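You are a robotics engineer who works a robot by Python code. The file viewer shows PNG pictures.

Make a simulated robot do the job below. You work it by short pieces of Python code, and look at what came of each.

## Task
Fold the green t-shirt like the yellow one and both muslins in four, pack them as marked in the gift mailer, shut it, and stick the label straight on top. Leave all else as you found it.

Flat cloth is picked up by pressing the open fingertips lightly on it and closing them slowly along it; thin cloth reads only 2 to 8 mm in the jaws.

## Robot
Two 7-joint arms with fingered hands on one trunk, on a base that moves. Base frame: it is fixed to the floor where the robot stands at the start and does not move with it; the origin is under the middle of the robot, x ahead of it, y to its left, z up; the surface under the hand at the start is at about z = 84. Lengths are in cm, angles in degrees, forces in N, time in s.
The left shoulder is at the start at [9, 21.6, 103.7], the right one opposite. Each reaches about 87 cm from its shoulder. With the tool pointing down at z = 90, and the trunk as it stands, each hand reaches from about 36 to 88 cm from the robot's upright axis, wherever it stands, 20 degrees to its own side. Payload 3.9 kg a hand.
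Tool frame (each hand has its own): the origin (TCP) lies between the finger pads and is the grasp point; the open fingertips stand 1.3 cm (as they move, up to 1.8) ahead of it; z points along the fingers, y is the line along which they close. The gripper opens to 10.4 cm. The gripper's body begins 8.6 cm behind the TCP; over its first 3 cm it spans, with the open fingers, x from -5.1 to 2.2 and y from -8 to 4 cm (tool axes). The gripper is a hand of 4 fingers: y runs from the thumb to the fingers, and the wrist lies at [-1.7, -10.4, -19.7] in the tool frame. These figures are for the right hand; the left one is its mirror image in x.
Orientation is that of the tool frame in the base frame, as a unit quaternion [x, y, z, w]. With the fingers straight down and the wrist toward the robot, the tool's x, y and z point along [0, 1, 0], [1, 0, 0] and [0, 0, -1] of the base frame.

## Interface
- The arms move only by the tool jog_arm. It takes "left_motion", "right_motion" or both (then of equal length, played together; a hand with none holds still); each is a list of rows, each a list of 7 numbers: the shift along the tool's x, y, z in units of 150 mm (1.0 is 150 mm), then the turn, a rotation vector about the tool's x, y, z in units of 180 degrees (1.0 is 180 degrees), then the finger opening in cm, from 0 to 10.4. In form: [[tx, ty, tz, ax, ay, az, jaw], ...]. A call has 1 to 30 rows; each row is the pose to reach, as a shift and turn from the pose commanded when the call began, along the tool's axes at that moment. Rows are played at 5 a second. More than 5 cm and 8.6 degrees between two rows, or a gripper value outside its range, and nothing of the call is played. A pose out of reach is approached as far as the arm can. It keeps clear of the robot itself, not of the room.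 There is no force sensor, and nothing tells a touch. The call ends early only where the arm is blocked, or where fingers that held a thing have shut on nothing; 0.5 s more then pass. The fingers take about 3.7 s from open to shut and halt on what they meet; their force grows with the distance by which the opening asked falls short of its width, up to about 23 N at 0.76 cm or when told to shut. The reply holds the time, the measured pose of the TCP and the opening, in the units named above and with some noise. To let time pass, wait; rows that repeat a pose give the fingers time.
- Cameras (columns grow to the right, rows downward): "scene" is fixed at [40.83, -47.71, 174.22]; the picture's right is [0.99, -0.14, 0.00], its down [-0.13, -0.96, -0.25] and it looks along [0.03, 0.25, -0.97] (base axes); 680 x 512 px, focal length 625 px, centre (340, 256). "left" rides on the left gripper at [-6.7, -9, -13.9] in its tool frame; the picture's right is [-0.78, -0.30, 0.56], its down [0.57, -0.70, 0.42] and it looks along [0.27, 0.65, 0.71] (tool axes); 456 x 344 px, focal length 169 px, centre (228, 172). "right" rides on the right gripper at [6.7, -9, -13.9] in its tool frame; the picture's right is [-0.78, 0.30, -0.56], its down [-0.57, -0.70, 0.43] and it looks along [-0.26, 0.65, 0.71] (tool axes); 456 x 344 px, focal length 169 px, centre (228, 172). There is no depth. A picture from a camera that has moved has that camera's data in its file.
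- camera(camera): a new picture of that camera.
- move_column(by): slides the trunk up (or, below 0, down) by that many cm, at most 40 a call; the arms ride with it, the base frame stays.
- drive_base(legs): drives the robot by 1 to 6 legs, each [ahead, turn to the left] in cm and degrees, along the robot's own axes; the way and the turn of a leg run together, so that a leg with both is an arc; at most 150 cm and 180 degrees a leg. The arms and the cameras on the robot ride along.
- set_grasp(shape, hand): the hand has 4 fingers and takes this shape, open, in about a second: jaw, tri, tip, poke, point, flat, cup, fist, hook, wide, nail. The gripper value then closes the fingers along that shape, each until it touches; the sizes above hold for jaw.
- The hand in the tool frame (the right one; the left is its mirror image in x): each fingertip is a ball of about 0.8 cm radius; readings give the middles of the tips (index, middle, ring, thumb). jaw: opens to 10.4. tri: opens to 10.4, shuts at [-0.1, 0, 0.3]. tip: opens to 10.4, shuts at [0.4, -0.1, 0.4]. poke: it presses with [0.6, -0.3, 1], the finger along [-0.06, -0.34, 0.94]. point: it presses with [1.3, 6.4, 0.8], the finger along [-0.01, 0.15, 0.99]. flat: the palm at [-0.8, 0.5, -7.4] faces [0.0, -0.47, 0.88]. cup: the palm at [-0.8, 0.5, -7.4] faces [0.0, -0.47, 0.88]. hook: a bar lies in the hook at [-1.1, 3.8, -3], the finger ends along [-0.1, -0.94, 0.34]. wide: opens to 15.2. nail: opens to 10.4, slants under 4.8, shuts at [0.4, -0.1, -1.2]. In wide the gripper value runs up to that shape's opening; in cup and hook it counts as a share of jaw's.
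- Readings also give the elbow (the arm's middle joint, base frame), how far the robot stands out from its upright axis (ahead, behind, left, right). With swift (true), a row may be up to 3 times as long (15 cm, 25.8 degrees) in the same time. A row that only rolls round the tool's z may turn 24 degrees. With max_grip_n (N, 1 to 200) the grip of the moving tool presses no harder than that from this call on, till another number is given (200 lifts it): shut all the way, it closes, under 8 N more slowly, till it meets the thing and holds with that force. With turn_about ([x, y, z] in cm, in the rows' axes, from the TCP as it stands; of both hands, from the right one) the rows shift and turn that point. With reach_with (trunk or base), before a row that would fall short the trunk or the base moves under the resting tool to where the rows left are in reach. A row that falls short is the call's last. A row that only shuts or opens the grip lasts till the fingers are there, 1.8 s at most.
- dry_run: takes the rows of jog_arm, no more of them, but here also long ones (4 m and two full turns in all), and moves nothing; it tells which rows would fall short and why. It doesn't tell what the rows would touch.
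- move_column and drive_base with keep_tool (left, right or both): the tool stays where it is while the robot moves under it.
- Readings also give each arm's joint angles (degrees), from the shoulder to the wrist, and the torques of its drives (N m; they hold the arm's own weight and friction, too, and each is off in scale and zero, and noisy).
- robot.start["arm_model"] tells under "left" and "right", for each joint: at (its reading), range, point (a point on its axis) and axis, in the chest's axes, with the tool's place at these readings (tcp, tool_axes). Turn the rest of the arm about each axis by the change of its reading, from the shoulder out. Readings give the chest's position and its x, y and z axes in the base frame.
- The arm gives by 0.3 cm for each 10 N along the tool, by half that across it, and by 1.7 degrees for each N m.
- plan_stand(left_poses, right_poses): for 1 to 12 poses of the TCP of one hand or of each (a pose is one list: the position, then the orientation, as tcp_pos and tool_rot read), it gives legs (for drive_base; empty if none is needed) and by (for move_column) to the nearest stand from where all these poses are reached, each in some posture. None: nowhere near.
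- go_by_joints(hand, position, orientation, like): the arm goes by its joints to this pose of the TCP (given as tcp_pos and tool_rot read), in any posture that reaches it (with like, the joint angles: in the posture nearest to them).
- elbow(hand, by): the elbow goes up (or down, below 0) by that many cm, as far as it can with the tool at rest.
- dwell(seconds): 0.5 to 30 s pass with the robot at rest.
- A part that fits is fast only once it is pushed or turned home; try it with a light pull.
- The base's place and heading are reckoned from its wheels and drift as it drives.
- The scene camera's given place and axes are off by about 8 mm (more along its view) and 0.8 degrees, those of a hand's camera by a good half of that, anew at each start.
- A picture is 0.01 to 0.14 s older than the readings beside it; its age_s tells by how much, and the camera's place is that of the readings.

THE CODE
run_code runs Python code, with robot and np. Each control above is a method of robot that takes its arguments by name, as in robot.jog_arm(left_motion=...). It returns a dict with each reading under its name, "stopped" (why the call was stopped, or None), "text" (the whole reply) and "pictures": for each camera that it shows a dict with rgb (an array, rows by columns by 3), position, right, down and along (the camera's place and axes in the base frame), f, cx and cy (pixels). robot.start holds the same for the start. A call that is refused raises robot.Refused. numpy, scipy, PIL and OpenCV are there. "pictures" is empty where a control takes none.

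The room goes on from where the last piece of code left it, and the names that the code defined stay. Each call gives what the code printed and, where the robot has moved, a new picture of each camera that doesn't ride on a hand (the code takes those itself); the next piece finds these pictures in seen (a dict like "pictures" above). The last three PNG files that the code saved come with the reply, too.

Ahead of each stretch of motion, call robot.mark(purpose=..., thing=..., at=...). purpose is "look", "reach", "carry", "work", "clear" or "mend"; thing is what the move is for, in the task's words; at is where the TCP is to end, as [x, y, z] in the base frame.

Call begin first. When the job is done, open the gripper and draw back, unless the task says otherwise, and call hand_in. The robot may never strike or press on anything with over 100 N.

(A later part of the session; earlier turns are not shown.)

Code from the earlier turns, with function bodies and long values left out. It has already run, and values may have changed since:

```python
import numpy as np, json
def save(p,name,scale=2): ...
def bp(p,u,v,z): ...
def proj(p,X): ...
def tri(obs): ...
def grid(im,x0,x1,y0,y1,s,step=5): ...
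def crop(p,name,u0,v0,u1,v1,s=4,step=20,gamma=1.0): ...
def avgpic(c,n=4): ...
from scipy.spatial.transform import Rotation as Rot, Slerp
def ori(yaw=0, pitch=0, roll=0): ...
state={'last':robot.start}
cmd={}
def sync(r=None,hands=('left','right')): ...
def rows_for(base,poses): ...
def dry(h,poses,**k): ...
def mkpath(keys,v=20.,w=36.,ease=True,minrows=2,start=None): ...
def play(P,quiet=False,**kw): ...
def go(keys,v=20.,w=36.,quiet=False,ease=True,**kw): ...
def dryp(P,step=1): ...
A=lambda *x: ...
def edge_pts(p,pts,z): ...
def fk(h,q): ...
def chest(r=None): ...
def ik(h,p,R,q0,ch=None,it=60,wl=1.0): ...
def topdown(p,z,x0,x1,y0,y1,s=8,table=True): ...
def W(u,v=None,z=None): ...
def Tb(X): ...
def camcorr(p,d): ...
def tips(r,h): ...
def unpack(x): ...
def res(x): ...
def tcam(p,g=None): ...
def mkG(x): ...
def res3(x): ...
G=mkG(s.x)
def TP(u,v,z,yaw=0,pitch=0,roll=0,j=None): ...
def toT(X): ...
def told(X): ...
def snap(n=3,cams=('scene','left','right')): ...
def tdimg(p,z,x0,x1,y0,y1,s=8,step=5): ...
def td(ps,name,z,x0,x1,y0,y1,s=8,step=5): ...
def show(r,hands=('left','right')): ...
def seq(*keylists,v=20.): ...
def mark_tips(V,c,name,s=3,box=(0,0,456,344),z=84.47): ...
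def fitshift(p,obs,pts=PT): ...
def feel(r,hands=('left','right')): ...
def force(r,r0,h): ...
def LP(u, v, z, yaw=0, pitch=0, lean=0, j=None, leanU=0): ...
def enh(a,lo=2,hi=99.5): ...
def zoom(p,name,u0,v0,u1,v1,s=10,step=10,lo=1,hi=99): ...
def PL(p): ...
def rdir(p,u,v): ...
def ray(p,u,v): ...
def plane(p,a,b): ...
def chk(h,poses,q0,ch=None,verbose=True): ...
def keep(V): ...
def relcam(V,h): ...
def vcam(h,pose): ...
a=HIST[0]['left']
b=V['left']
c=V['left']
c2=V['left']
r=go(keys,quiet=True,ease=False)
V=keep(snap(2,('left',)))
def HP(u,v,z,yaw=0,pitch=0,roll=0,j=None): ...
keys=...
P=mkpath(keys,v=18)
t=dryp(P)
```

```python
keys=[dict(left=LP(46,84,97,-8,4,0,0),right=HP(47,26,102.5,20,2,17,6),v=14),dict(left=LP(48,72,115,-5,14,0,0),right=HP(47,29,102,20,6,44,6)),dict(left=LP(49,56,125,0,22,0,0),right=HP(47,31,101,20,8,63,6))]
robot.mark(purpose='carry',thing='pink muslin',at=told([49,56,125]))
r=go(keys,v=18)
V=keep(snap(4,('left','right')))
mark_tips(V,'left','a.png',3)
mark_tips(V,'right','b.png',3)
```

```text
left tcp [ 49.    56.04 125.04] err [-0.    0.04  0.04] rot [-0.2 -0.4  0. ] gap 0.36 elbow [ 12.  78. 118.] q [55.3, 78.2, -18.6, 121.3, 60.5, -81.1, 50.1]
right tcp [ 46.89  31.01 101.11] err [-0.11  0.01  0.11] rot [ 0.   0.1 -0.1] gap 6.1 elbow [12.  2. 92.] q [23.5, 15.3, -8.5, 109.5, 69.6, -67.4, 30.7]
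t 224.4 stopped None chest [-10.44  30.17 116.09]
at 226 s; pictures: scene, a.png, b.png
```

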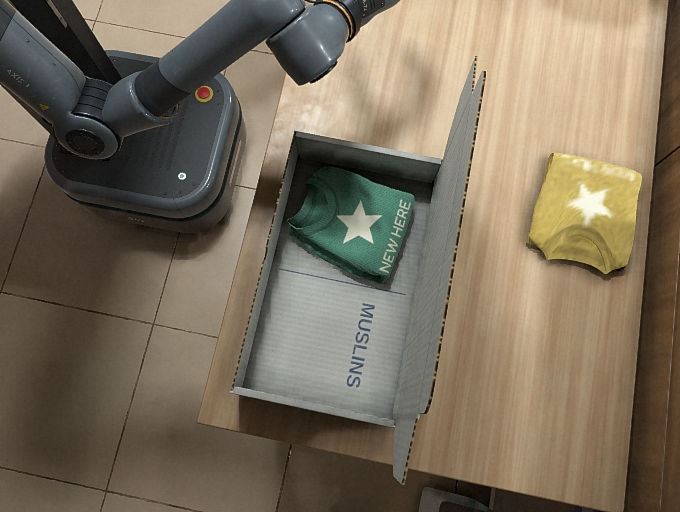

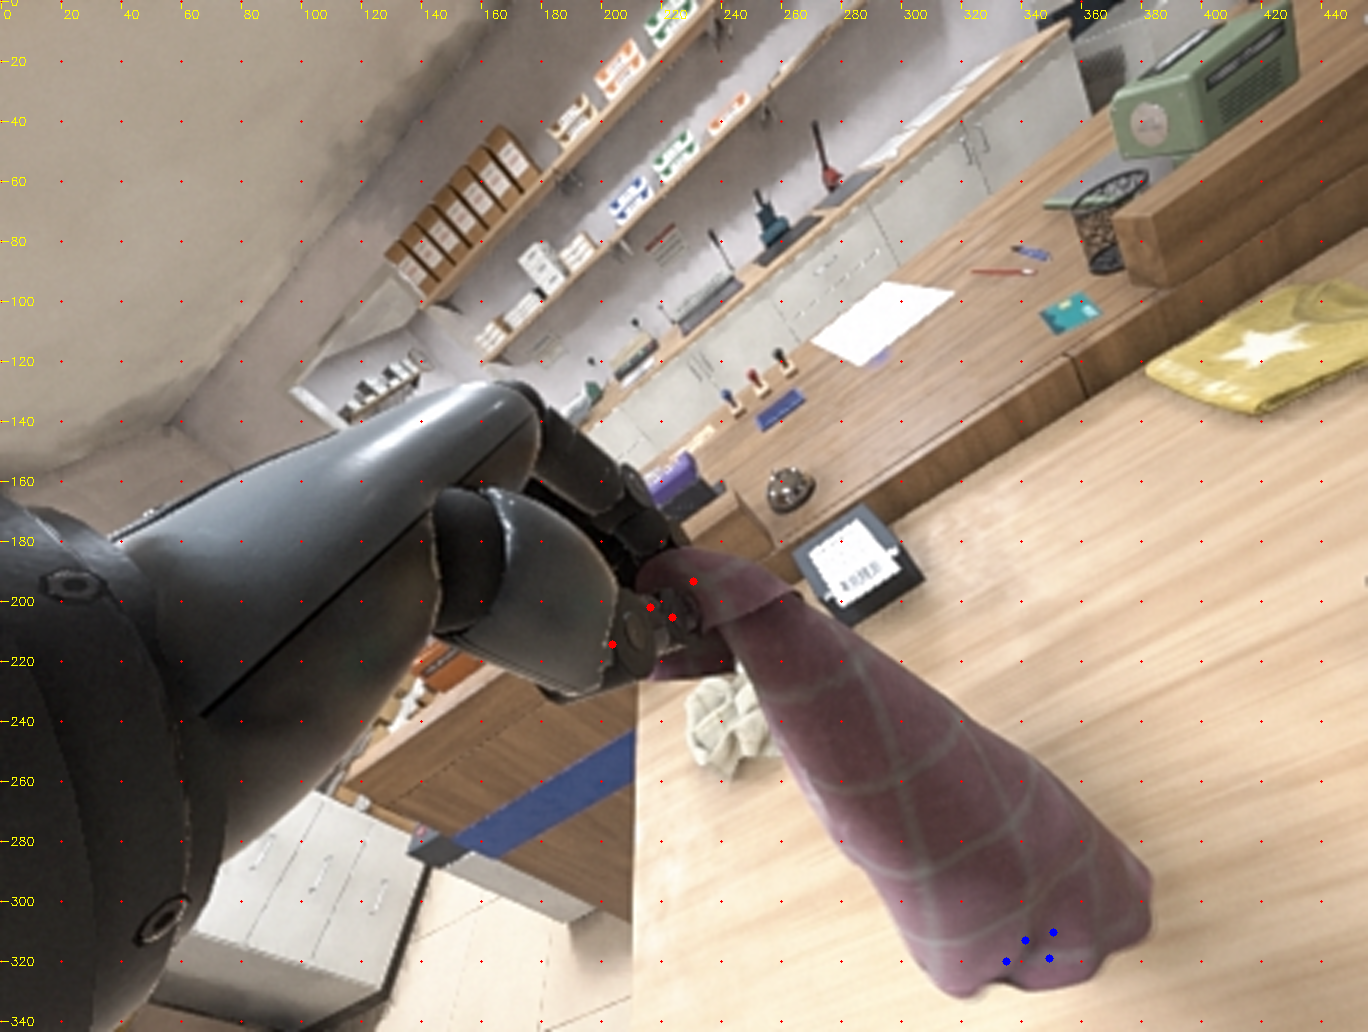

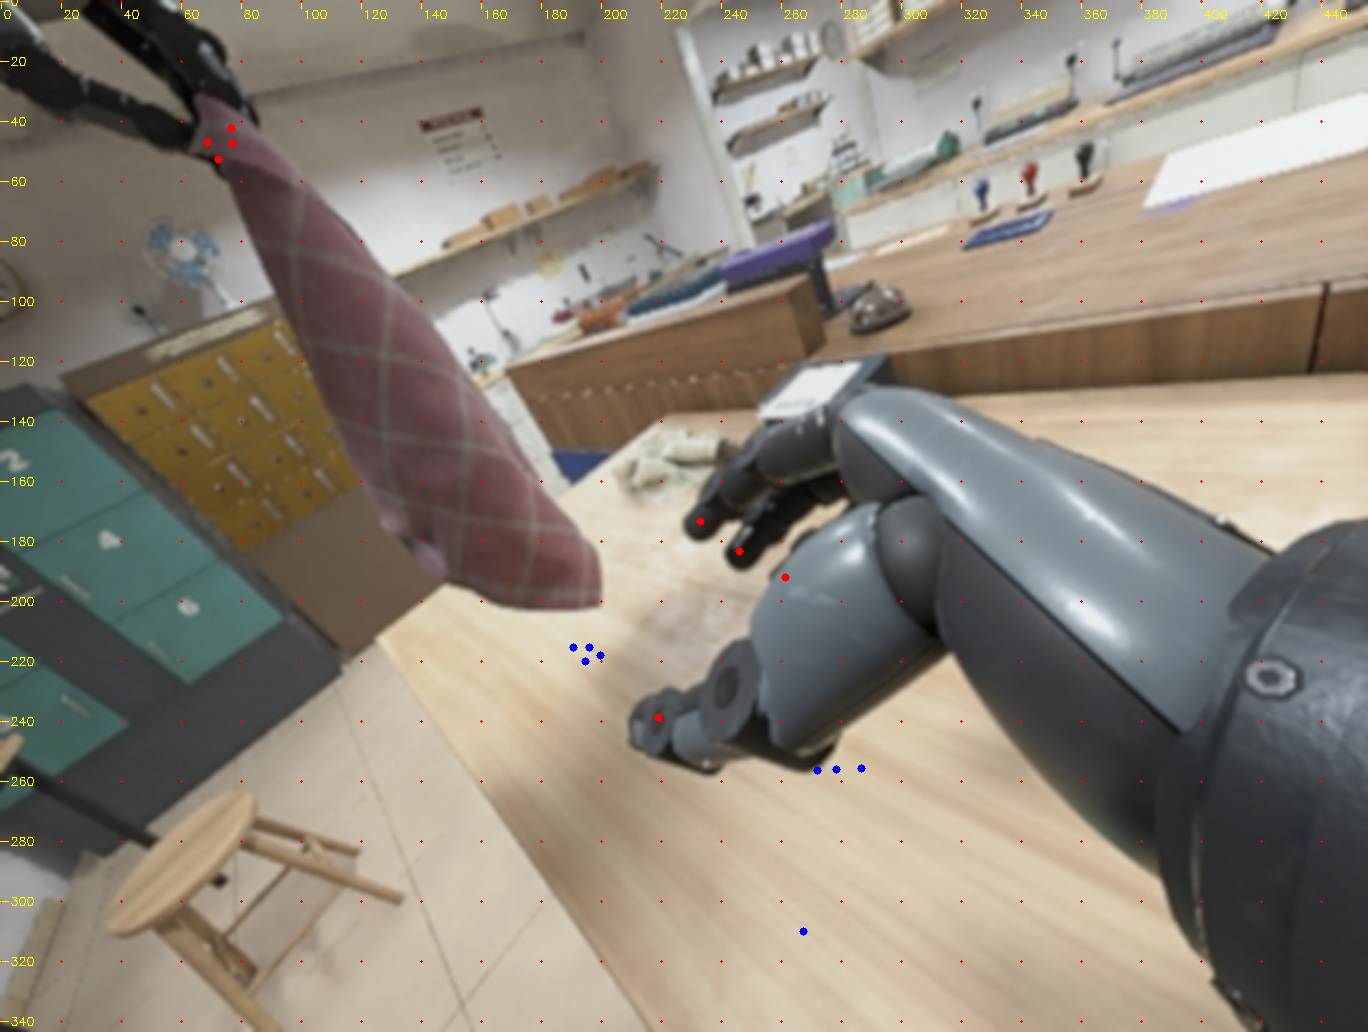

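```python
V=keep(snap(8,('left','right')))
zoom(V['right'],'a.png',100,110,215,215,9,lo=0.5,hi=70)
zoom(V['left'],'b.png',270,235,395,340,8,lo=0.5,hi=55)
zoom(V['left'],'c.png',195,170,295,250,10,lo=0.5,hi=70)
L_,R_=V['left'],V['right']
def epi(p,uv,q,zs):
    o,d=ray(p,*uv); return [((o+d*(z-o[2])/d[2]).round(1).tolist(),proj(q,o+d*(z-o[2])/d[2]).round(0).tolist()) for z in zs]
for uv in [(199.5,201),(199,187),(147,193),(128,175)]: print(uv,epi(R_,uv,L_,(92,94,96,98,100,102,104)))
```

```text
(199.5, 201) [([50.6, 49.9, 92.0], [364.0, 284.0]), ([49.5, 46.8, 94.0], [383.0, 279.0]), ([48.4, 43.7, 96.0], [406.0, 274.0]), ([47.4, 40.7, 98.0], [435.0, 267.0]), ([46.3, 37.6, 100.0], [471.0, 258.0]), ([45.2, 34.5, 102.0], [517.0, 246.0]), ([44.1, 31.4, 104.0], [578.0, 231.0])]
(199, 187) [([54.2, 54.8, 92.0], [327.0, 275.0]), ([52.7, 51.2, 94.0], [345.0, 271.0]), ([51.3, 47.7, 96.0], [366.0, 266.0]), ([49.9, 44.1, 98.0], [392.0, 260.0]), ([48.5, 40.6, 100.0], [425.0, 252.0]), ([47.0, 37.0, 102.0], [468.0, 242.0]), ([45.6, 33.4, 104.0], [525.0, 229.0])]
(147, 193) [([46.2, 74.5, 92.0], [259.0, 356.0]), ([45.5, 69.0, 94.0], [278.0, 350.0]), ([44.9, 63.5, 96.0], [302.0, 343.0]), ([44.3, 58.0, 98.0], [331.0, 335.0]), ([43.6, 52.5, 100.0], [367.0, 325.0]), ([43.0, 47.0, 102.0], [414.0, 312.0]), ([42.3, 41.5, 104.0], [476.0, 294.0])]
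(128, 175) [([48.9, 110.1, 92.0], [148.0, 378.0]), ([48.0, 101.0, 94.0], [164.0, 373.0]), ([47.1, 92.0, 96.0], [183.0, 368.0]), ([46.2, 83.0, 98.0], [207.0, 361.0]), ([45.3, 74.0, 100.0], [237.0, 353.0]), ([44.4, 65.0, 102.0], [277.0, 342.0]), ([43.5, 56.0, 104.0], [331.0, 327.0])]
at 226 s; pictures: a.png, b.png, c.png
```

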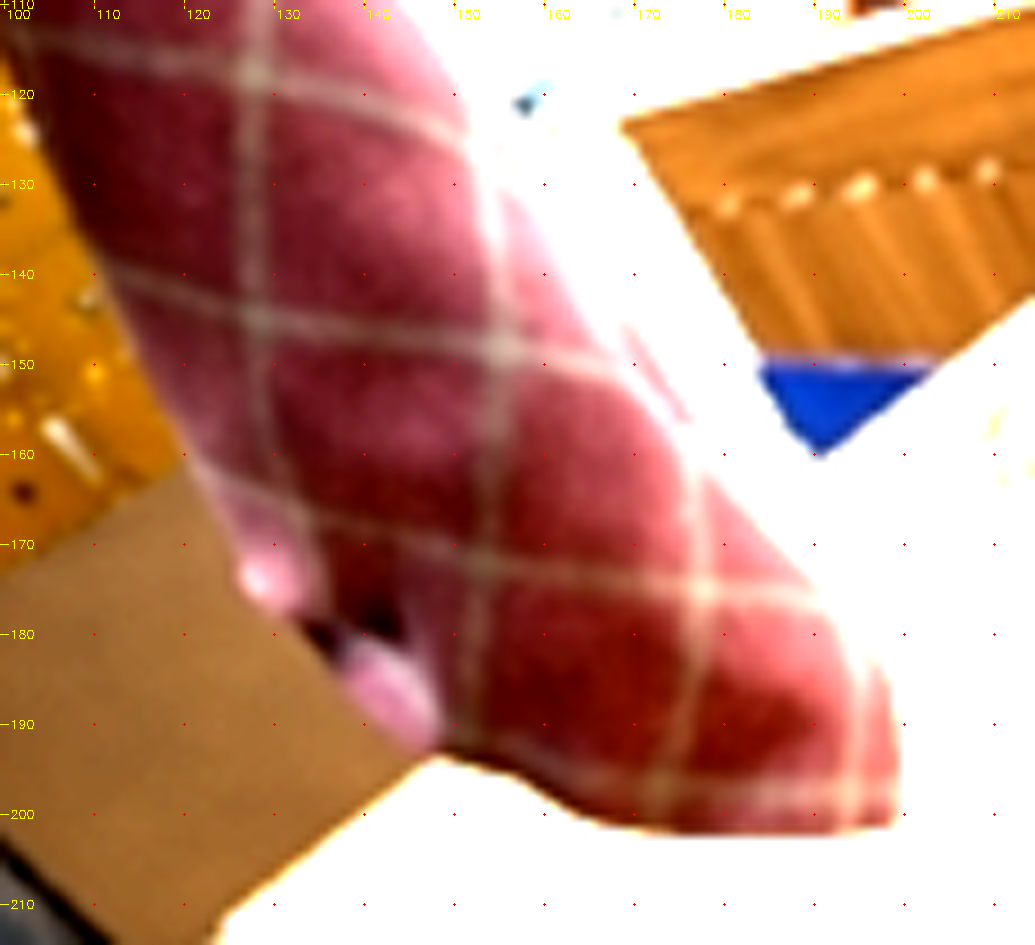

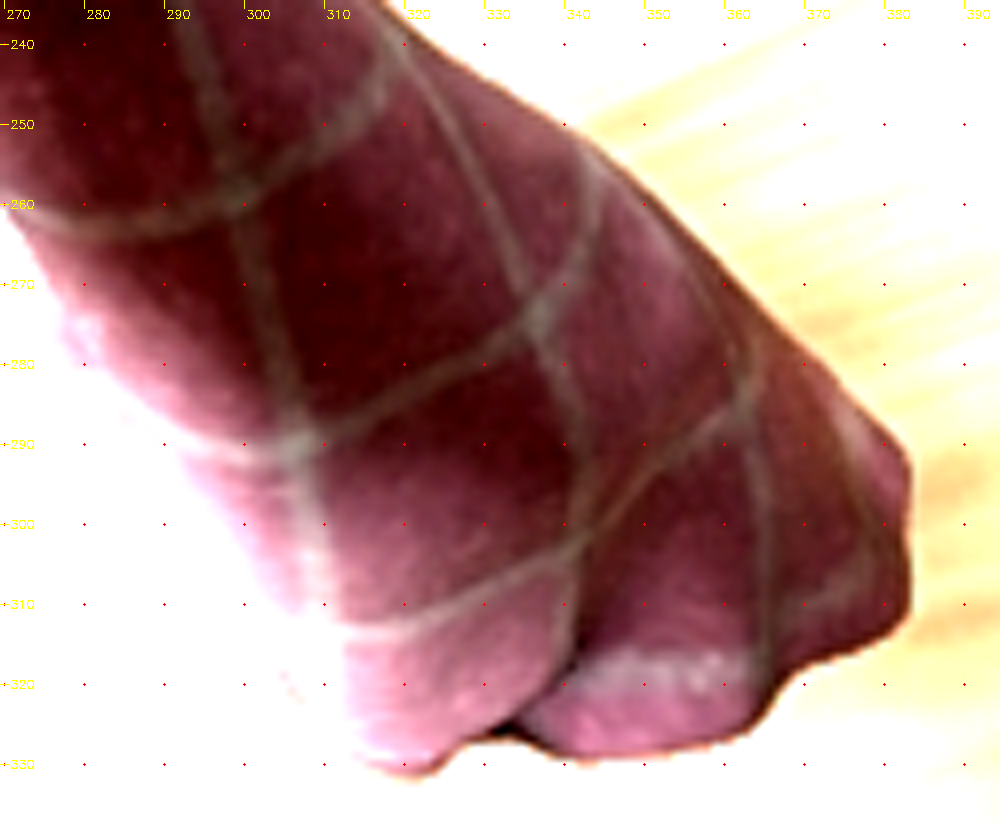

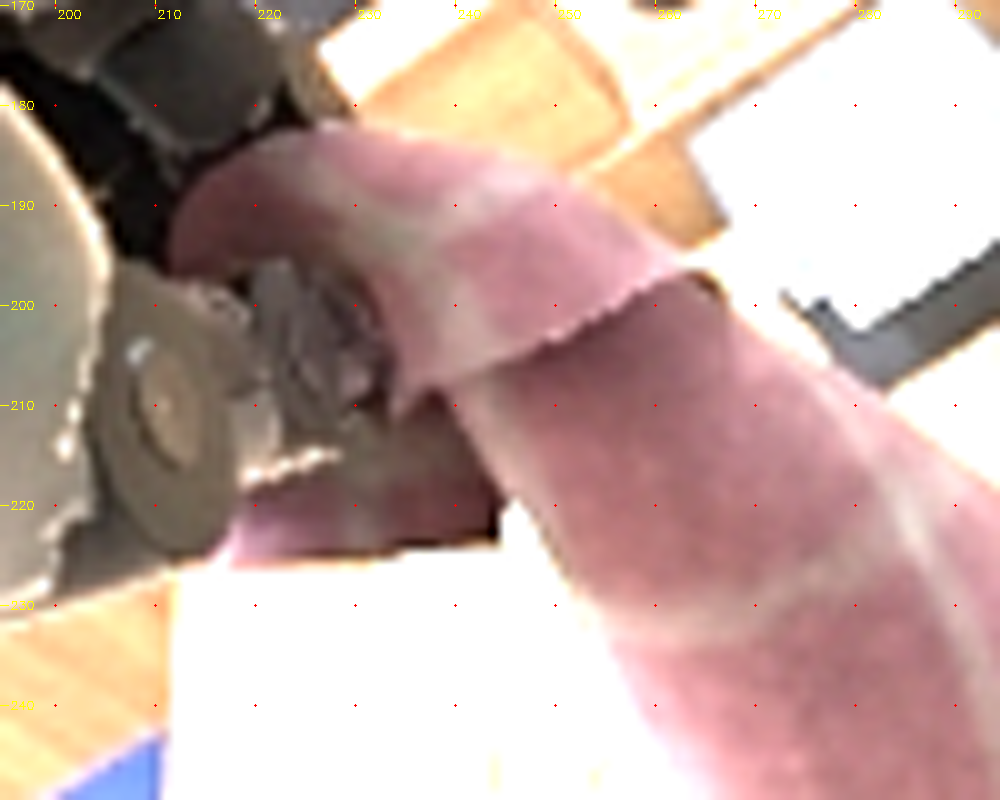

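```python
Rp=[(177,175),(153,172),(155,148),(128,144.5),(173,197.5),(151,192),(133,166),(128,118),(194.5,197.5),(190,177)]
Lp=[(362,283),(342,302),(336,274),(306,290),(379,306),(364,316),(299,259),(318,241),(343,255),(375,288),(313,313)]
for a_ in Rp:
    out=[]
    for b_ in Lp:
        X,e=tri([(R_,*a_),(L_,*b_)]); out.append((np.abs(np.array(e)).max(),b_,X.round(1)))
    out.sort(key=lambda x:x[0]); print(a_,[(round(x[0],1),x[1],x[2].tolist()) for x in out[:3]])
```

```text
(177, 175) [(np.float64(0.6), (336, 274), [50.6, 52.5, 99.1]), (np.float64(3.6), (306, 290), [52.0, 59.1, 96.4]), (np.float64(6.2), (362, 283), [48.8, 49.7, 100.0])]
(153, 172) [(np.float64(1.5), (362, 283), [46.5, 49.8, 103.5]), (np.float64(2.0), (375, 288), [45.9, 48.8, 103.6]), (np.float64(4.7), (342, 302), [46.5, 53.5, 102.2])]
(155, 148) [(np.float64(0.4), (343, 255), [49.0, 49.7, 106.8]), (np.float64(3.0), (299, 259), [51.2, 55.8, 105.8]), (np.float64(7.8), (336, 274), [48.7, 51.7, 106.1])]
(128, 144.5) [(np.float64(0.8), (336, 274), [46.2, 51.6, 109.3]), (np.float64(3.3), (306, 290), [46.6, 55.9, 108.7]), (np.float64(6.0), (362, 283), [45.2, 49.6, 109.2])]
(173, 197.5) [(np.float64(2.0), (313, 313), [49.1, 60.9, 91.6]), (np.float64(2.5), (379, 306), [46.1, 49.8, 96.9]), (np.float64(3.4), (342, 302), [47.9, 54.5, 94.8])]
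(151, 192) [(np.float64(1.4), (364, 316), [44.4, 52.2, 99.8]), (np.float64(3.8), (379, 306), [44.3, 49.8, 100.8]), (np.float64(8.8), (313, 313), [46.3, 59.2, 97.5])]
(133, 166) [(np.float64(0.4), (342, 302), [44.8, 53.1, 105.5]), (np.float64(1.2), (313, 313), [45.3, 57.4, 104.6]), (np.float64(2.7), (375, 288), [44.4, 48.9, 106.4])]
(128, 118) [(np.float64(0.6), (318, 241), [48.6, 51.1, 112.8]), (np.float64(6.1), (299, 259), [48.7, 54.1, 112.5]), (np.float64(8.3), (343, 255), [47.2, 49.4, 112.4])]
(194.5, 197.5) [(np.float64(0.5), (362, 283), [50.2, 50.0, 93.5]), (np.float64(3.1), (375, 288), [49.2, 48.7, 94.2]), (np.float64(3.6), (306, 290), [54.6, 61.7, 86.7])]
(190, 177) [(np.float64(3.0), (336, 274), [52.3, 52.7, 96.6]), (np.float64(4.7), (343, 255), [52.4, 49.9, 98.3]), (np.float64(7.4), (299, 259), [56.3, 58.3, 94.8])]
at 226 s; pictures: none, as the robot has not moved
```

```python
r=state['last']
def hand_frame(h,r=None):
    r=r or state['last']; return toT(r[h+'_tcp_pos']),G['R']*Rot.from_quat(r[h+'_tool_rot'])
def moved(X,h,pose,r=None):
    t,R=hand_frame(h,r); return toT(pose[0])+(G['R']*pose[1]).apply(R.inv().apply(np.array(X,float)-t))
tip0=A(50.5,49.7,92.1)
for pose in [LP(49,52,135,-70,22),LP(50,52,134,-80,22),LP(52,54,133,-75,22)]:
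    chk('left',[LP(49,54,130,-35,22),pose],r['left_joint angles']); print(moved(tip0,'left',pose))
for pose in [HP(44,42,104,15,0,90),HP(44,46,104,15,0,100),HP(44,48,104,15,0,110),HP(44,48,104,15,10,100)]:
    chk('right',[pose],r['right_joint angles'])
chk('right',[HP(44,48,104,15,0,100),HP(46,42,110,10,0,60),HP(48,36,118,5,5,10),HP(48,32,122,0,10,-30),HP(48,32,122,0,10,-45)],r['right_joint angles'])
chk('right',[HP(48,32,122,0,40,0),HP(48,32,122,0,40,-30),HP(48,32,122,0,60,-30)],r['right_joint angles'])
```

```text
left [ 49.  54. 130.] e 0.00 [ 61.  71. -10. 104.  90. -78.  10.] elbow [ 15.  76. 118.]
left [ 49.  52. 135.] e 0.00 [ 84.  60. -17.  70. 113. -96. -25.] elbow [ 20.  70. 124.]
[ 43.7   48.59 102.02]
left [ 49.  54. 130.] e 0.00 [ 61.  71. -10. 104.  90. -78.  10.] elbow [ 15.  76. 118.]
left [ 50.  52. 134.] e 0.00 [  90.   57.  -22.   56.  118. -102.  -37.] elbow [ 21.  68. 126.]
[ 44.18  49.56 101.02]
left [ 49.  54. 130.] e 0.00 [ 61.  71. -10. 104.  90. -78.  10.] elbow [ 15.  76. 118.]
left [ 52.  54. 133.] e 0.01 [  90.   57.  -22.   54.  115. -100.  -38.] elbow [ 21.  68. 126.]
[ 46.42  51.06 100.02]
right [ 44.  42. 104.] e 0.00 [ 17.   0. -17. 110.  64. -53.  47.] elbow [ 8.  9. 89.]
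right [ 44.  46. 104.] e 0.00 [ 17.  -5. -20. 104.  71. -44.  42.] elbow [ 8. 12. 89.]
right [ 44.  48. 104.] e 0.00 [ 16.  -8. -20.  99.  83. -39.  33.] elbow [ 7. 13. 89.]
right [ 44.  48. 104.] e 0.01 [ 19.  -6. -19.  98.  82. -42.  23.] elbow [ 9. 13. 90.]
right [ 44.  48. 104.] e 0.00 [ 18.  -5. -22. 102.  69. -42.  42.] elbow [ 8. 13. 90.]
right [ 46.  42. 110.] e 0.00 [ 36.   2. -19. 112.  38. -76.  62.] elbow [17. 10. 94.]
right [ 48.  36. 118.] e 0.00 [  74.   23.  -35.  103.   41. -105.   65.] elbow [ 27.   6. 112.]
right [ 48.  32. 122.] e 0.02 [ 106.   31.  -69.   93.   56. -114.   63.] elbow [ 26.   8. 129.]
right [ 48.  32. 122.] e 0.02 [ 117.   26.  -84.   87.   62. -114.   60.] elbow [ 24.  11. 132.]
right [ 48.  32. 122.] e 0.02 [  66.   26.  -44.  118.    1. -101.   62.] elbow [ 26.   3. 109.]
right [ 48.  32. 122.] e 0.01 [  70.    7.  -47.   96.  -25. -114.   39.] elbow [ 26.  13. 108.]
right [ 48.  32. 122.] e 0.00 [  71.   17.  -60.  100.  -33. -111.   56.] elbow [ 26.   8. 109.]
at 226 s; pictures: none, as the robot has not moved
```

```python
Vprev=V; rprev=state['last']
keys=[dict(left=LP(50,52,134,-75,22,0,0),right=HP(45.5,39,103,15,0,98,5.5))]
P=mkpath(keys,v=15,w=32); t=dryp(P); print(t)
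if t.startswith('every'):
    robot.mark(purpose='reach',thing='pink muslin',at=told([45.5,39,103]))
    r=play(P)
    V=keep(snap(4,('left','right')))
    mark_tips(V,'left','a.png',3)
    mark_tips(V,'right','b.png',3)
    print(moved(tip0,'left',cmd['left'],rprev),proj(V['right'],moved(tip0,'left',cmd['left'],rprev)))
```

```text
every row is in reach
left fingertips at the last pose, as now bent (base frame): [[63.8, 31.7, 134.0], [65.7, 31.5, 134.0], [67.7, 32.1, 134.0], [64.8, 32.8, 133.9]]
right fingertips at the last pose, as now bent (base frame): [[59.8, 21.9, 104.1], [59.8, 22.1, 102.0], [59.8, 22.1, 99.8], [52.1, 22.5, 103.1]]
left tcp [ 50.02  52.06 134.  ] err [0.02 0.06 0.  ] rot [-0.  -0.  -0.2] gap 0.36 elbow [ 22.  68. 124.] q [84.7, 54.3, -12.1, 63.3, 109.3, -101.5, -30.4]
right tcp [ 45.35  39.06 103.1 ] err [-0.15  0.06  0.1 ] rot [0.1 0.1 0. ] gap 5.61 elbow [ 9.  3. 90.] q [18.9, 13.4, -19.7, 106.4, 86.7, -40.2, 40.8]
t 228.7 stopped None chest [-10.42  30.15 116.19]
[ 44.42  49.06 101.02] [217.67 223.23]
at 230 s; pictures: scene, a.png, b.png
```

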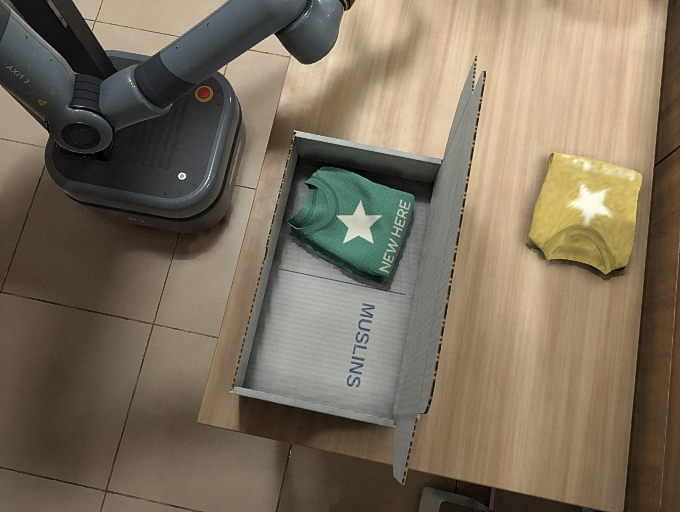

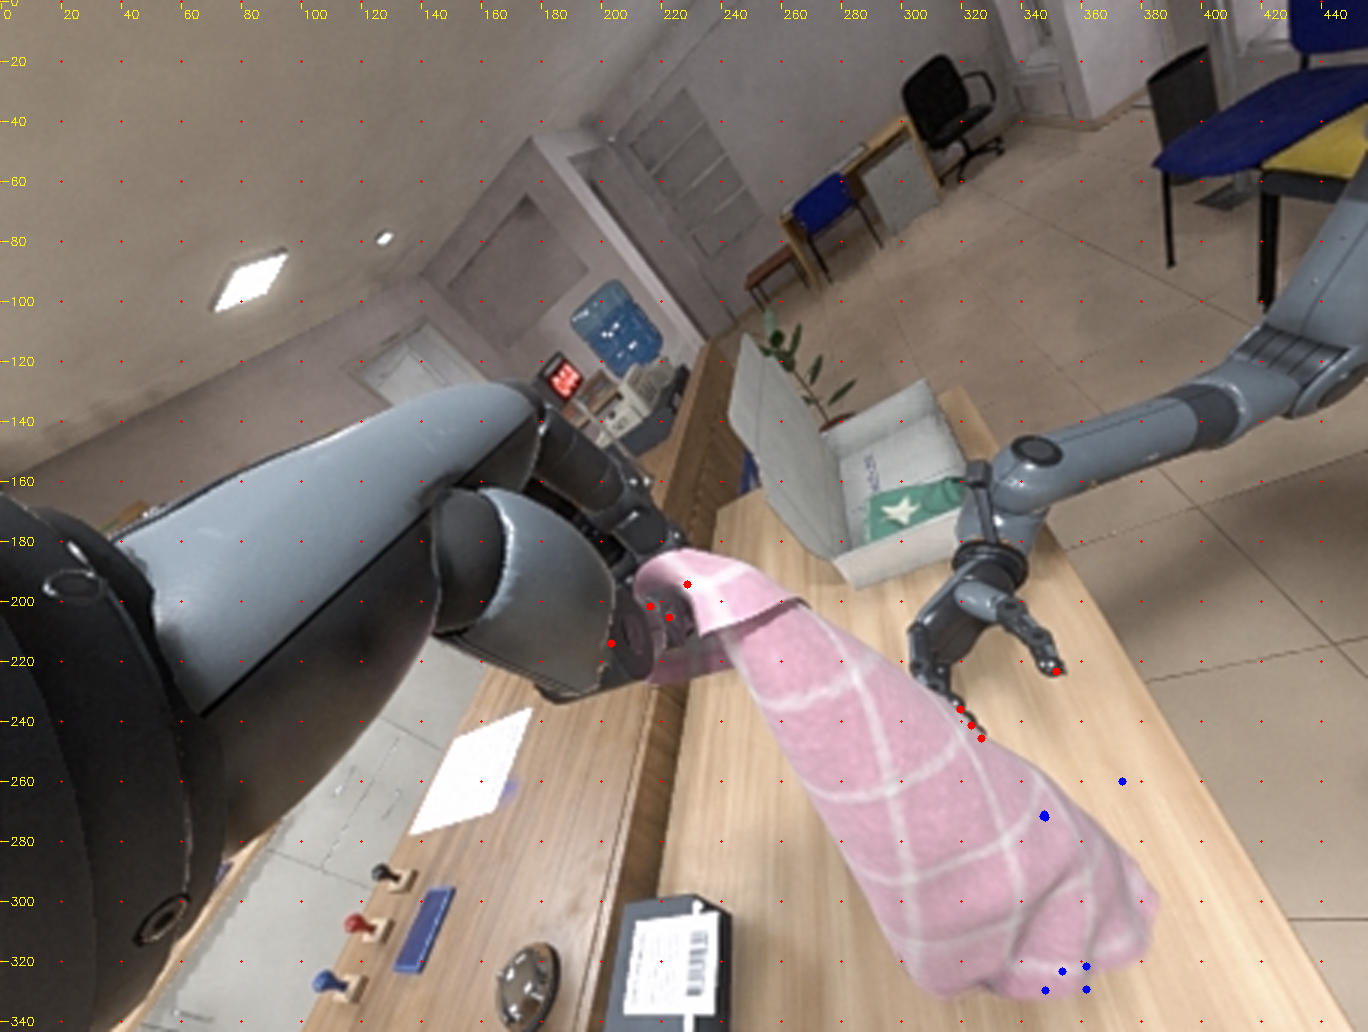

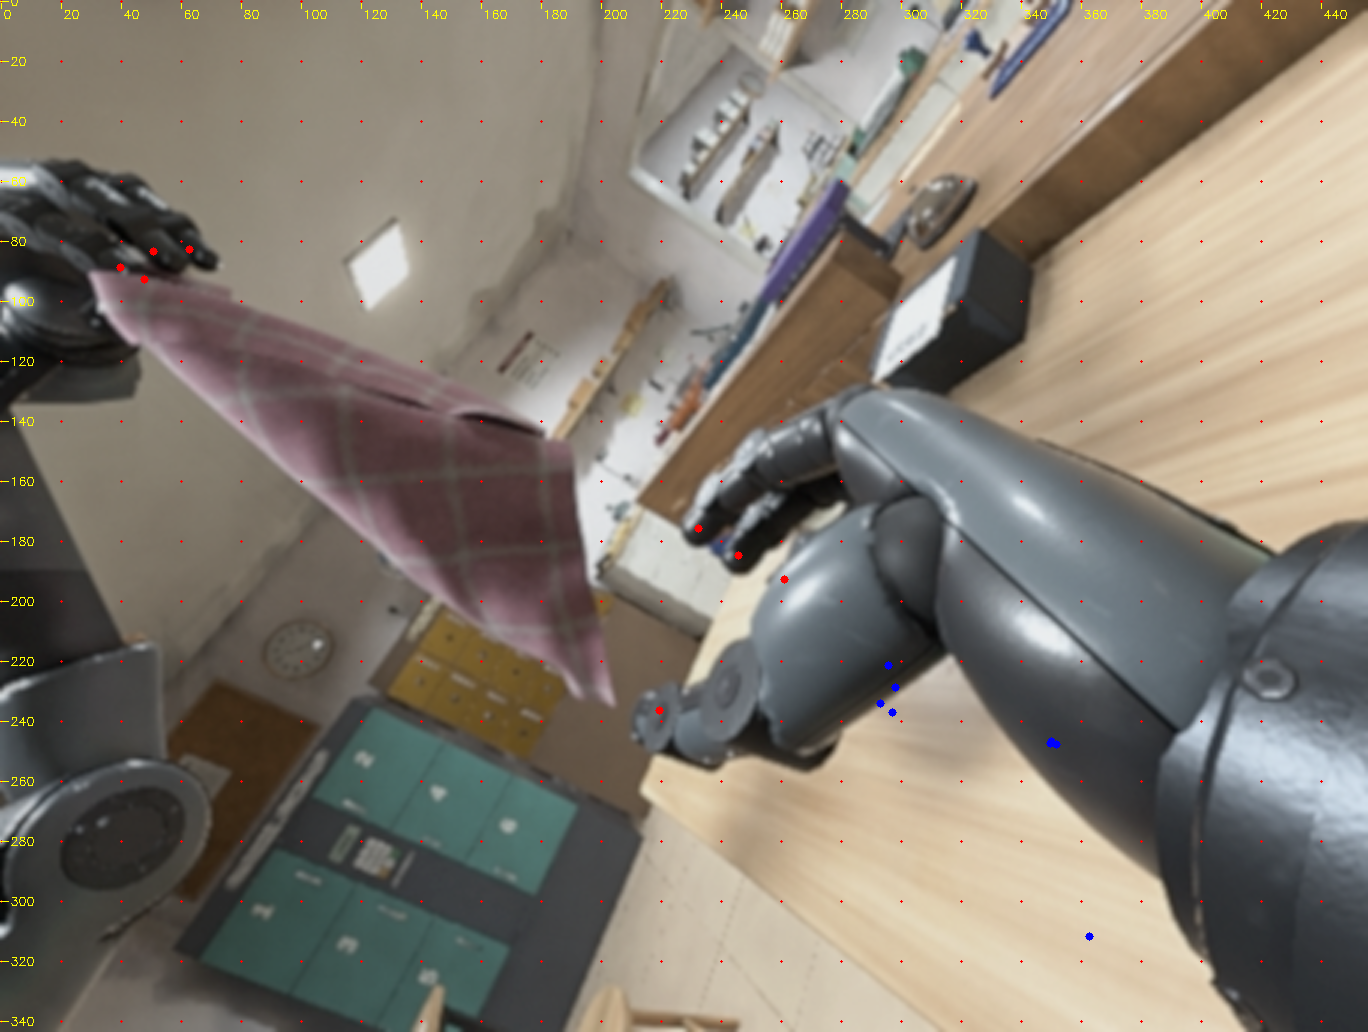

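```python
V=keep(snap(6,('left','right')))
zoom(V['right'],'a.png',110,110,230,245,8,lo=0.5,hi=90)
def movecam(p,h,r_from,r_to):
    t0,R0=hand_frame(h,r_from); t1,R1=hand_frame(h,r_to); Rr_=R1*R0.inv(); q=dict(p)
    q['position']=t1+Rr_.apply(p['position']-t0)
    for k in('right','down','along'): q[k]=Rr_.apply(p[k])
    return q
Rold=movecam(Vprev['right'],'left',rprev,state['last']); Rn=V['right']
print('tip',tri([(Rold,199.3,202),(Rn,204.3,235.5)]))
for a_ in [(194.5,197.5),(177,175),(173,197.5),(155,148)]:
    o,d=ray(Rold,*a_); print(a_,[((o+d*s).round(1).tolist(),proj(Rn,o+d*s).round(0).tolist()) for s in (32,34,36,38,40)])
```

```text
tip (array([ 42.01,  49.33, 102.18]), [array([0.5, 0.5]), array([-0.5, -0.9])])
(194.5, 197.5) [([39.3, 49.8, 105.4], [175.0, 242.0]), ([41.1, 49.7, 104.4], [187.0, 234.0]), ([42.8, 49.6, 103.4], [199.0, 226.0]), ([44.5, 49.5, 102.5], [209.0, 219.0]), ([46.3, 49.4, 101.5], [219.0, 211.0])]
(177, 175) [([41.5, 50.0, 110.1], [154.0, 213.0]), ([43.4, 50.0, 109.4], [166.0, 204.0]), ([45.3, 49.9, 108.7], [176.0, 196.0]), ([47.1, 49.8, 108.0], [187.0, 188.0]), ([49.0, 49.7, 107.3], [196.0, 180.0])]
(173, 197.5) [([40.3, 52.8, 107.4], [166.0, 229.0]), ([42.1, 52.9, 106.5], [177.0, 221.0]), ([43.9, 53.0, 105.7], [187.0, 214.0]), ([45.7, 53.1, 104.8], [196.0, 207.0]), ([47.5, 53.2, 103.9], [205.0, 201.0])]
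(155, 148) [([43.0, 50.5, 115.8], [125.0, 186.0]), ([45.0, 50.4, 115.5], [136.0, 176.0]), ([47.0, 50.4, 115.2], [146.0, 167.0]), ([49.0, 50.3, 114.8], [155.0, 158.0]), ([50.9, 50.3, 114.5], [164.0, 150.0])]
at 230 s; pictures: a.png
```

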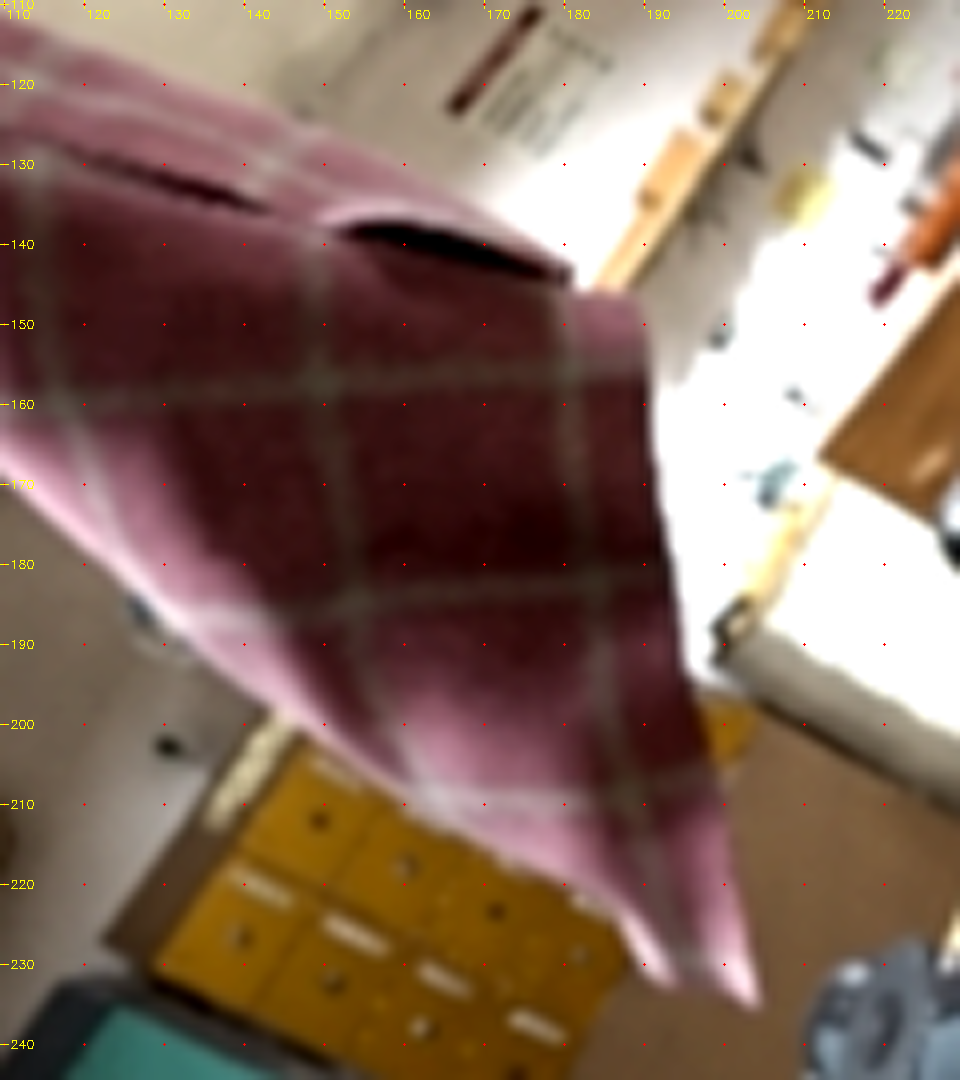

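```python
keys=[dict(right=HP(44.2,44.8,103.8,19,0,102,5.5)),dict(right=HP(42.4,49.7,104.3,21,0,105,5.0),v=8)]
P=mkpath(keys,v=12); t=dryp(P); print(t)
if t.startswith('every'):
    robot.mark(purpose='reach',thing='pink muslin',at=told([42.4,49.7,104.3]))
    r=play(P)
    Vb=V; V=keep(snap(3,('left','right')))
    mark_tips(V,'right','b.png',6,(130,100,300,270))
    print(proj(V['right'],(42,49.33,102.2)),proj(V['right'],(42,49.7,103.9)))
```

```text
every row is in reach
right fingertips at the last pose, as now bent (base frame): [[60.1, 33.2, 105.4], [60.2, 33.8, 103.4], [60.2, 34.0, 101.2], [52.9, 33.2, 104.4]]
right tcp [ 42.29  49.69 104.39] err [-0.11 -0.01  0.09] rot [-0.1 -0.4 -0.5] gap 5.07 elbow [14.  5. 92.] q [28.5, 12.2, -34.5, 99.4, 97.4, -25.6, 37.2]
t 232.2 stopped None chest [-10.41  30.16 116.12]
[251.37 214.66] [235.96 207.82]
at 234 s; pictures: scene, b.png
```

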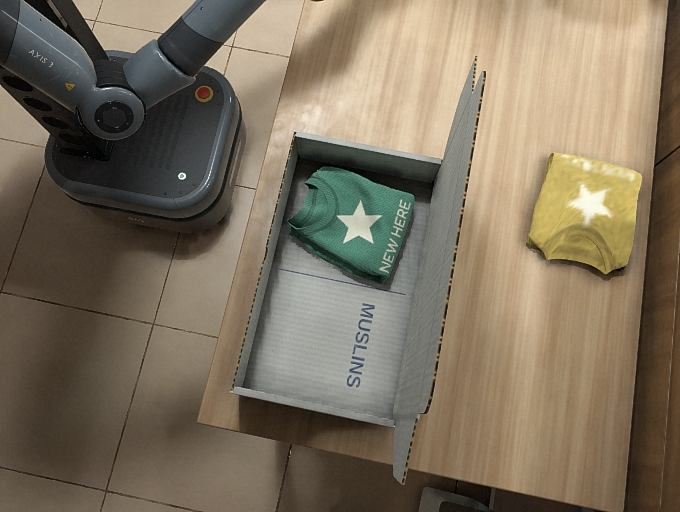

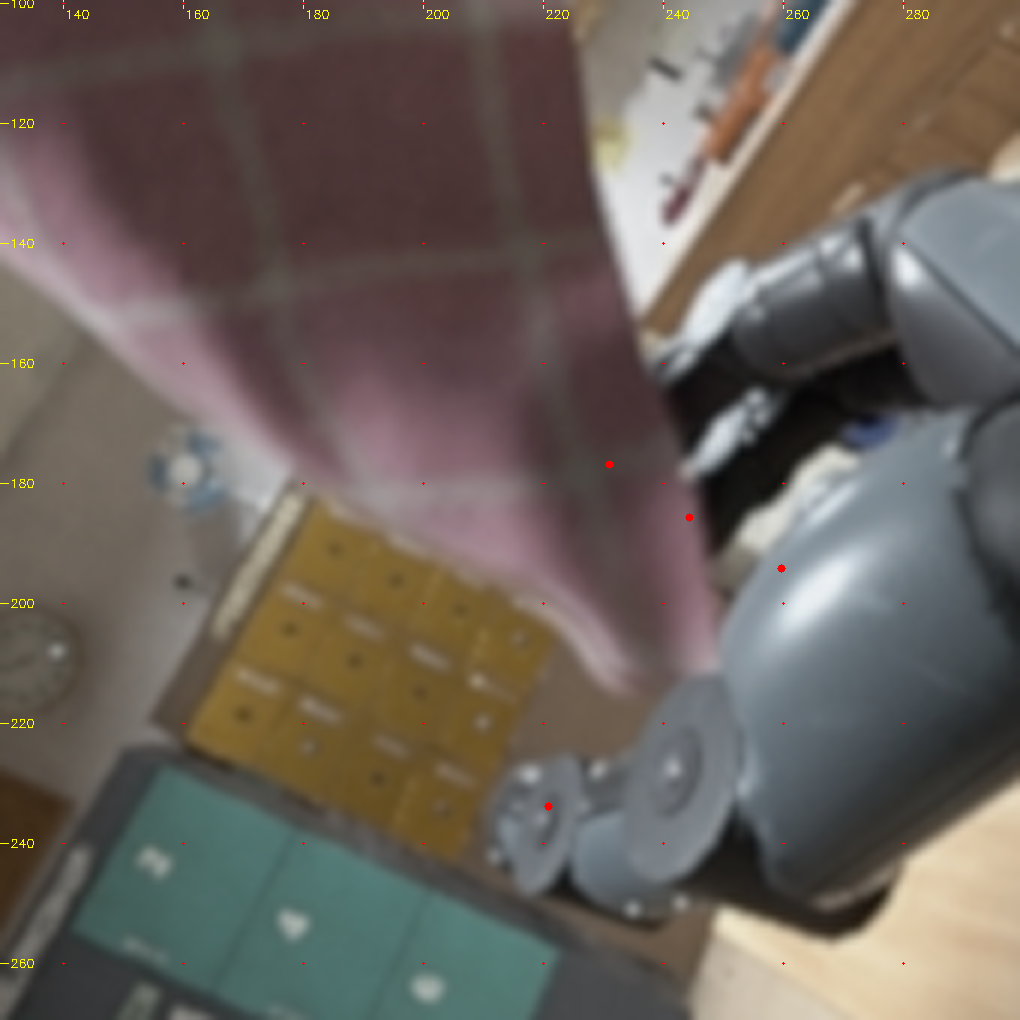

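```python
r=go([dict(right=HP(42.3,49.7,104.3,21,0,105,0),t=1.9),dict(right=HP(42.3,49.7,104.3,21,0,105,0),t=0.3)],ease=False,quiet=True); feel(r,('right',))
V=keep(snap(2,('right',)))
mark_tips(V,'right','b.png',6,(130,100,300,270))
keys=[dict(right=HP(44.5,44,111,18,5,65,0),left=HP(50,56,129,-55,20,0,0)),
      dict(right=HP(46,38,119,16,17,20,0),left=HP(49,60,118,-32,12,-15,0)),
      dict(right=HP(47,37,123.5,15,28,-18,0),left=HP(48,60,109,-20,5,-40,0.0))]
k2=[dict(left=HP(47.5,61,106,-17,2,-55,3.5),t=1.3),dict(left=HP(47,63,101,-15,0,-75,5.5))]
chk('right',[k['right'] for k in keys],r['right_joint angles']); chk('left',[k['left'] for k in keys+k2],r['left_joint angles'])
P=seq(keys,k2); print(dryp(P))
```

```text
right z 104.35 err 0.05 rot [-0.1 -0.1 -0.2] gap 0.0 [[0.71, 0.41, 0.38], [-1.13, 0.42, 0.54], [-2.97, 0.0, 0.01], [-0.11, -0.52, 0.28]] [13.29, -3.52, 4.69, 8.32, 0.13, 0.32, -0.2]
right [ 44.  44. 111.] e 0.00 [ 48.  34. -39. 114.  61. -43.  74.] elbow [ 21.  -3. 102.]
right [ 46.  38. 119.] e 0.01 [ 75.  45. -46. 118.  52. -74.  73.] elbow [ 25.  -4. 116.]
right [ 47.  37. 124.] e 0.00 [103.  41. -69. 112.  43. -95.  73.] elbow [ 25.   2. 128.]
left [ 50.  56. 129.] e 0.01 [ 66.  59.  -2.  86.  97. -93. -15.] elbow [ 19.  72. 117.]
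left [ 49.  60. 118.] e 0.00 [ 44.  60.   4.  98.  91. -90.   4.] elbow [ 15.  75. 110.]
left [ 48.  60. 109.] e 0.00 [ 31.  53.  10.  96.  94. -88.  16.] elbow [ 12.  74. 104.]
left [ 47.  61. 106.] e 0.00 [ 26.  48.  14.  91. 100. -88.  18.] elbow [ 11.  74. 101.]
left [ 47.  63. 101.] e 0.00 [ 23.  42.  19.  79. 109. -89.  16.] elbow [10. 72. 98.]
every row is in reach
left fingertips at the last pose, as now bent (base frame): [[65.9, 43.1, 101.6], [66.3, 43.4, 99.8], [66.1, 44.4, 98.1], [65.4, 44.2, 100.8]]
right fingertips at the last pose, as now bent (base frame): [[57.4, 20.0, 123.2], [57.0, 18.3, 123.6], [56.1, 16.8, 124.4], [56.4, 19.4, 123.1]]
at 240 s; pictures: scene, b.png
```

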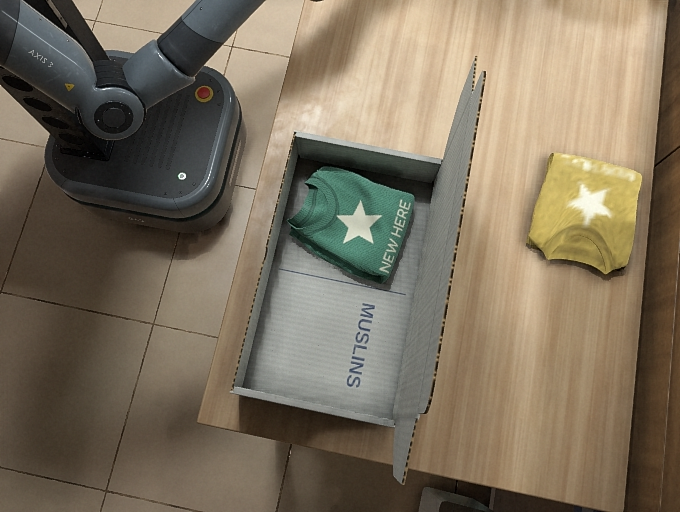

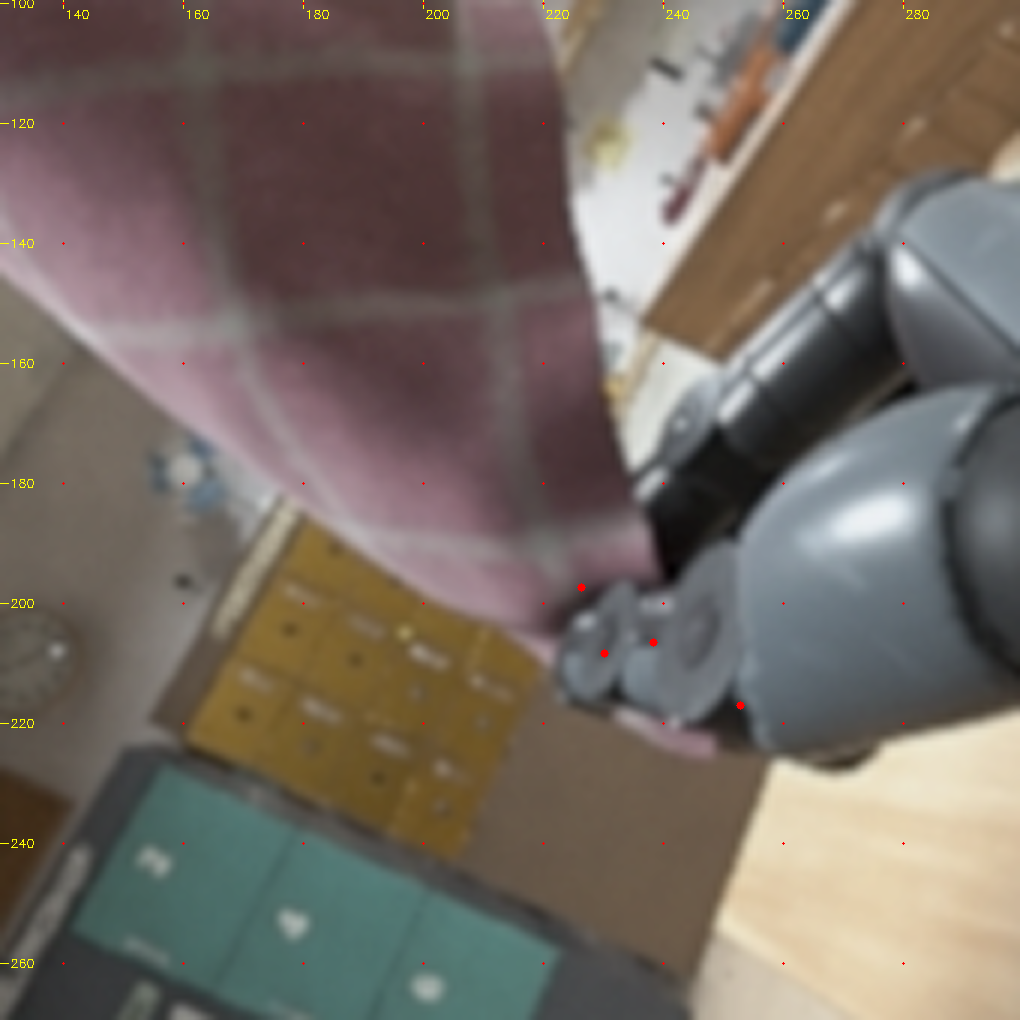

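```python
robot.mark(purpose='work',thing='pink muslin',at=told([47,37,123.5]))
r=go(keys,v=18,w=38)
V=keep(snap(2,('left','right')))
mark_tips(V,'left','a.png',3)
mark_tips(V,'right','b.png',3)
```

```text
left tcp [ 47.99  60.04 109.03] err [-0.01  0.04  0.03] rot [ 0.1 -0.2  0.1] gap 0.37 elbow [  9.  78. 110.] q [30.0, 69.2, -2.0, 95.3, 110.5, -74.0, 12.3]
right tcp [ 46.81  36.99 123.62] err [-0.19 -0.01  0.12] rot [-0.2 -0.3  0.2] gap 0.0 elbow [ 27.   3. 125.] q [96.0, 36.3, -62.7, 110.8, 36.6, -99.7, 68.3]
t 244.3 stopped None chest [-10.43  30.16 116.17]
at 245 s; pictures: scene, a.png, b.png
```

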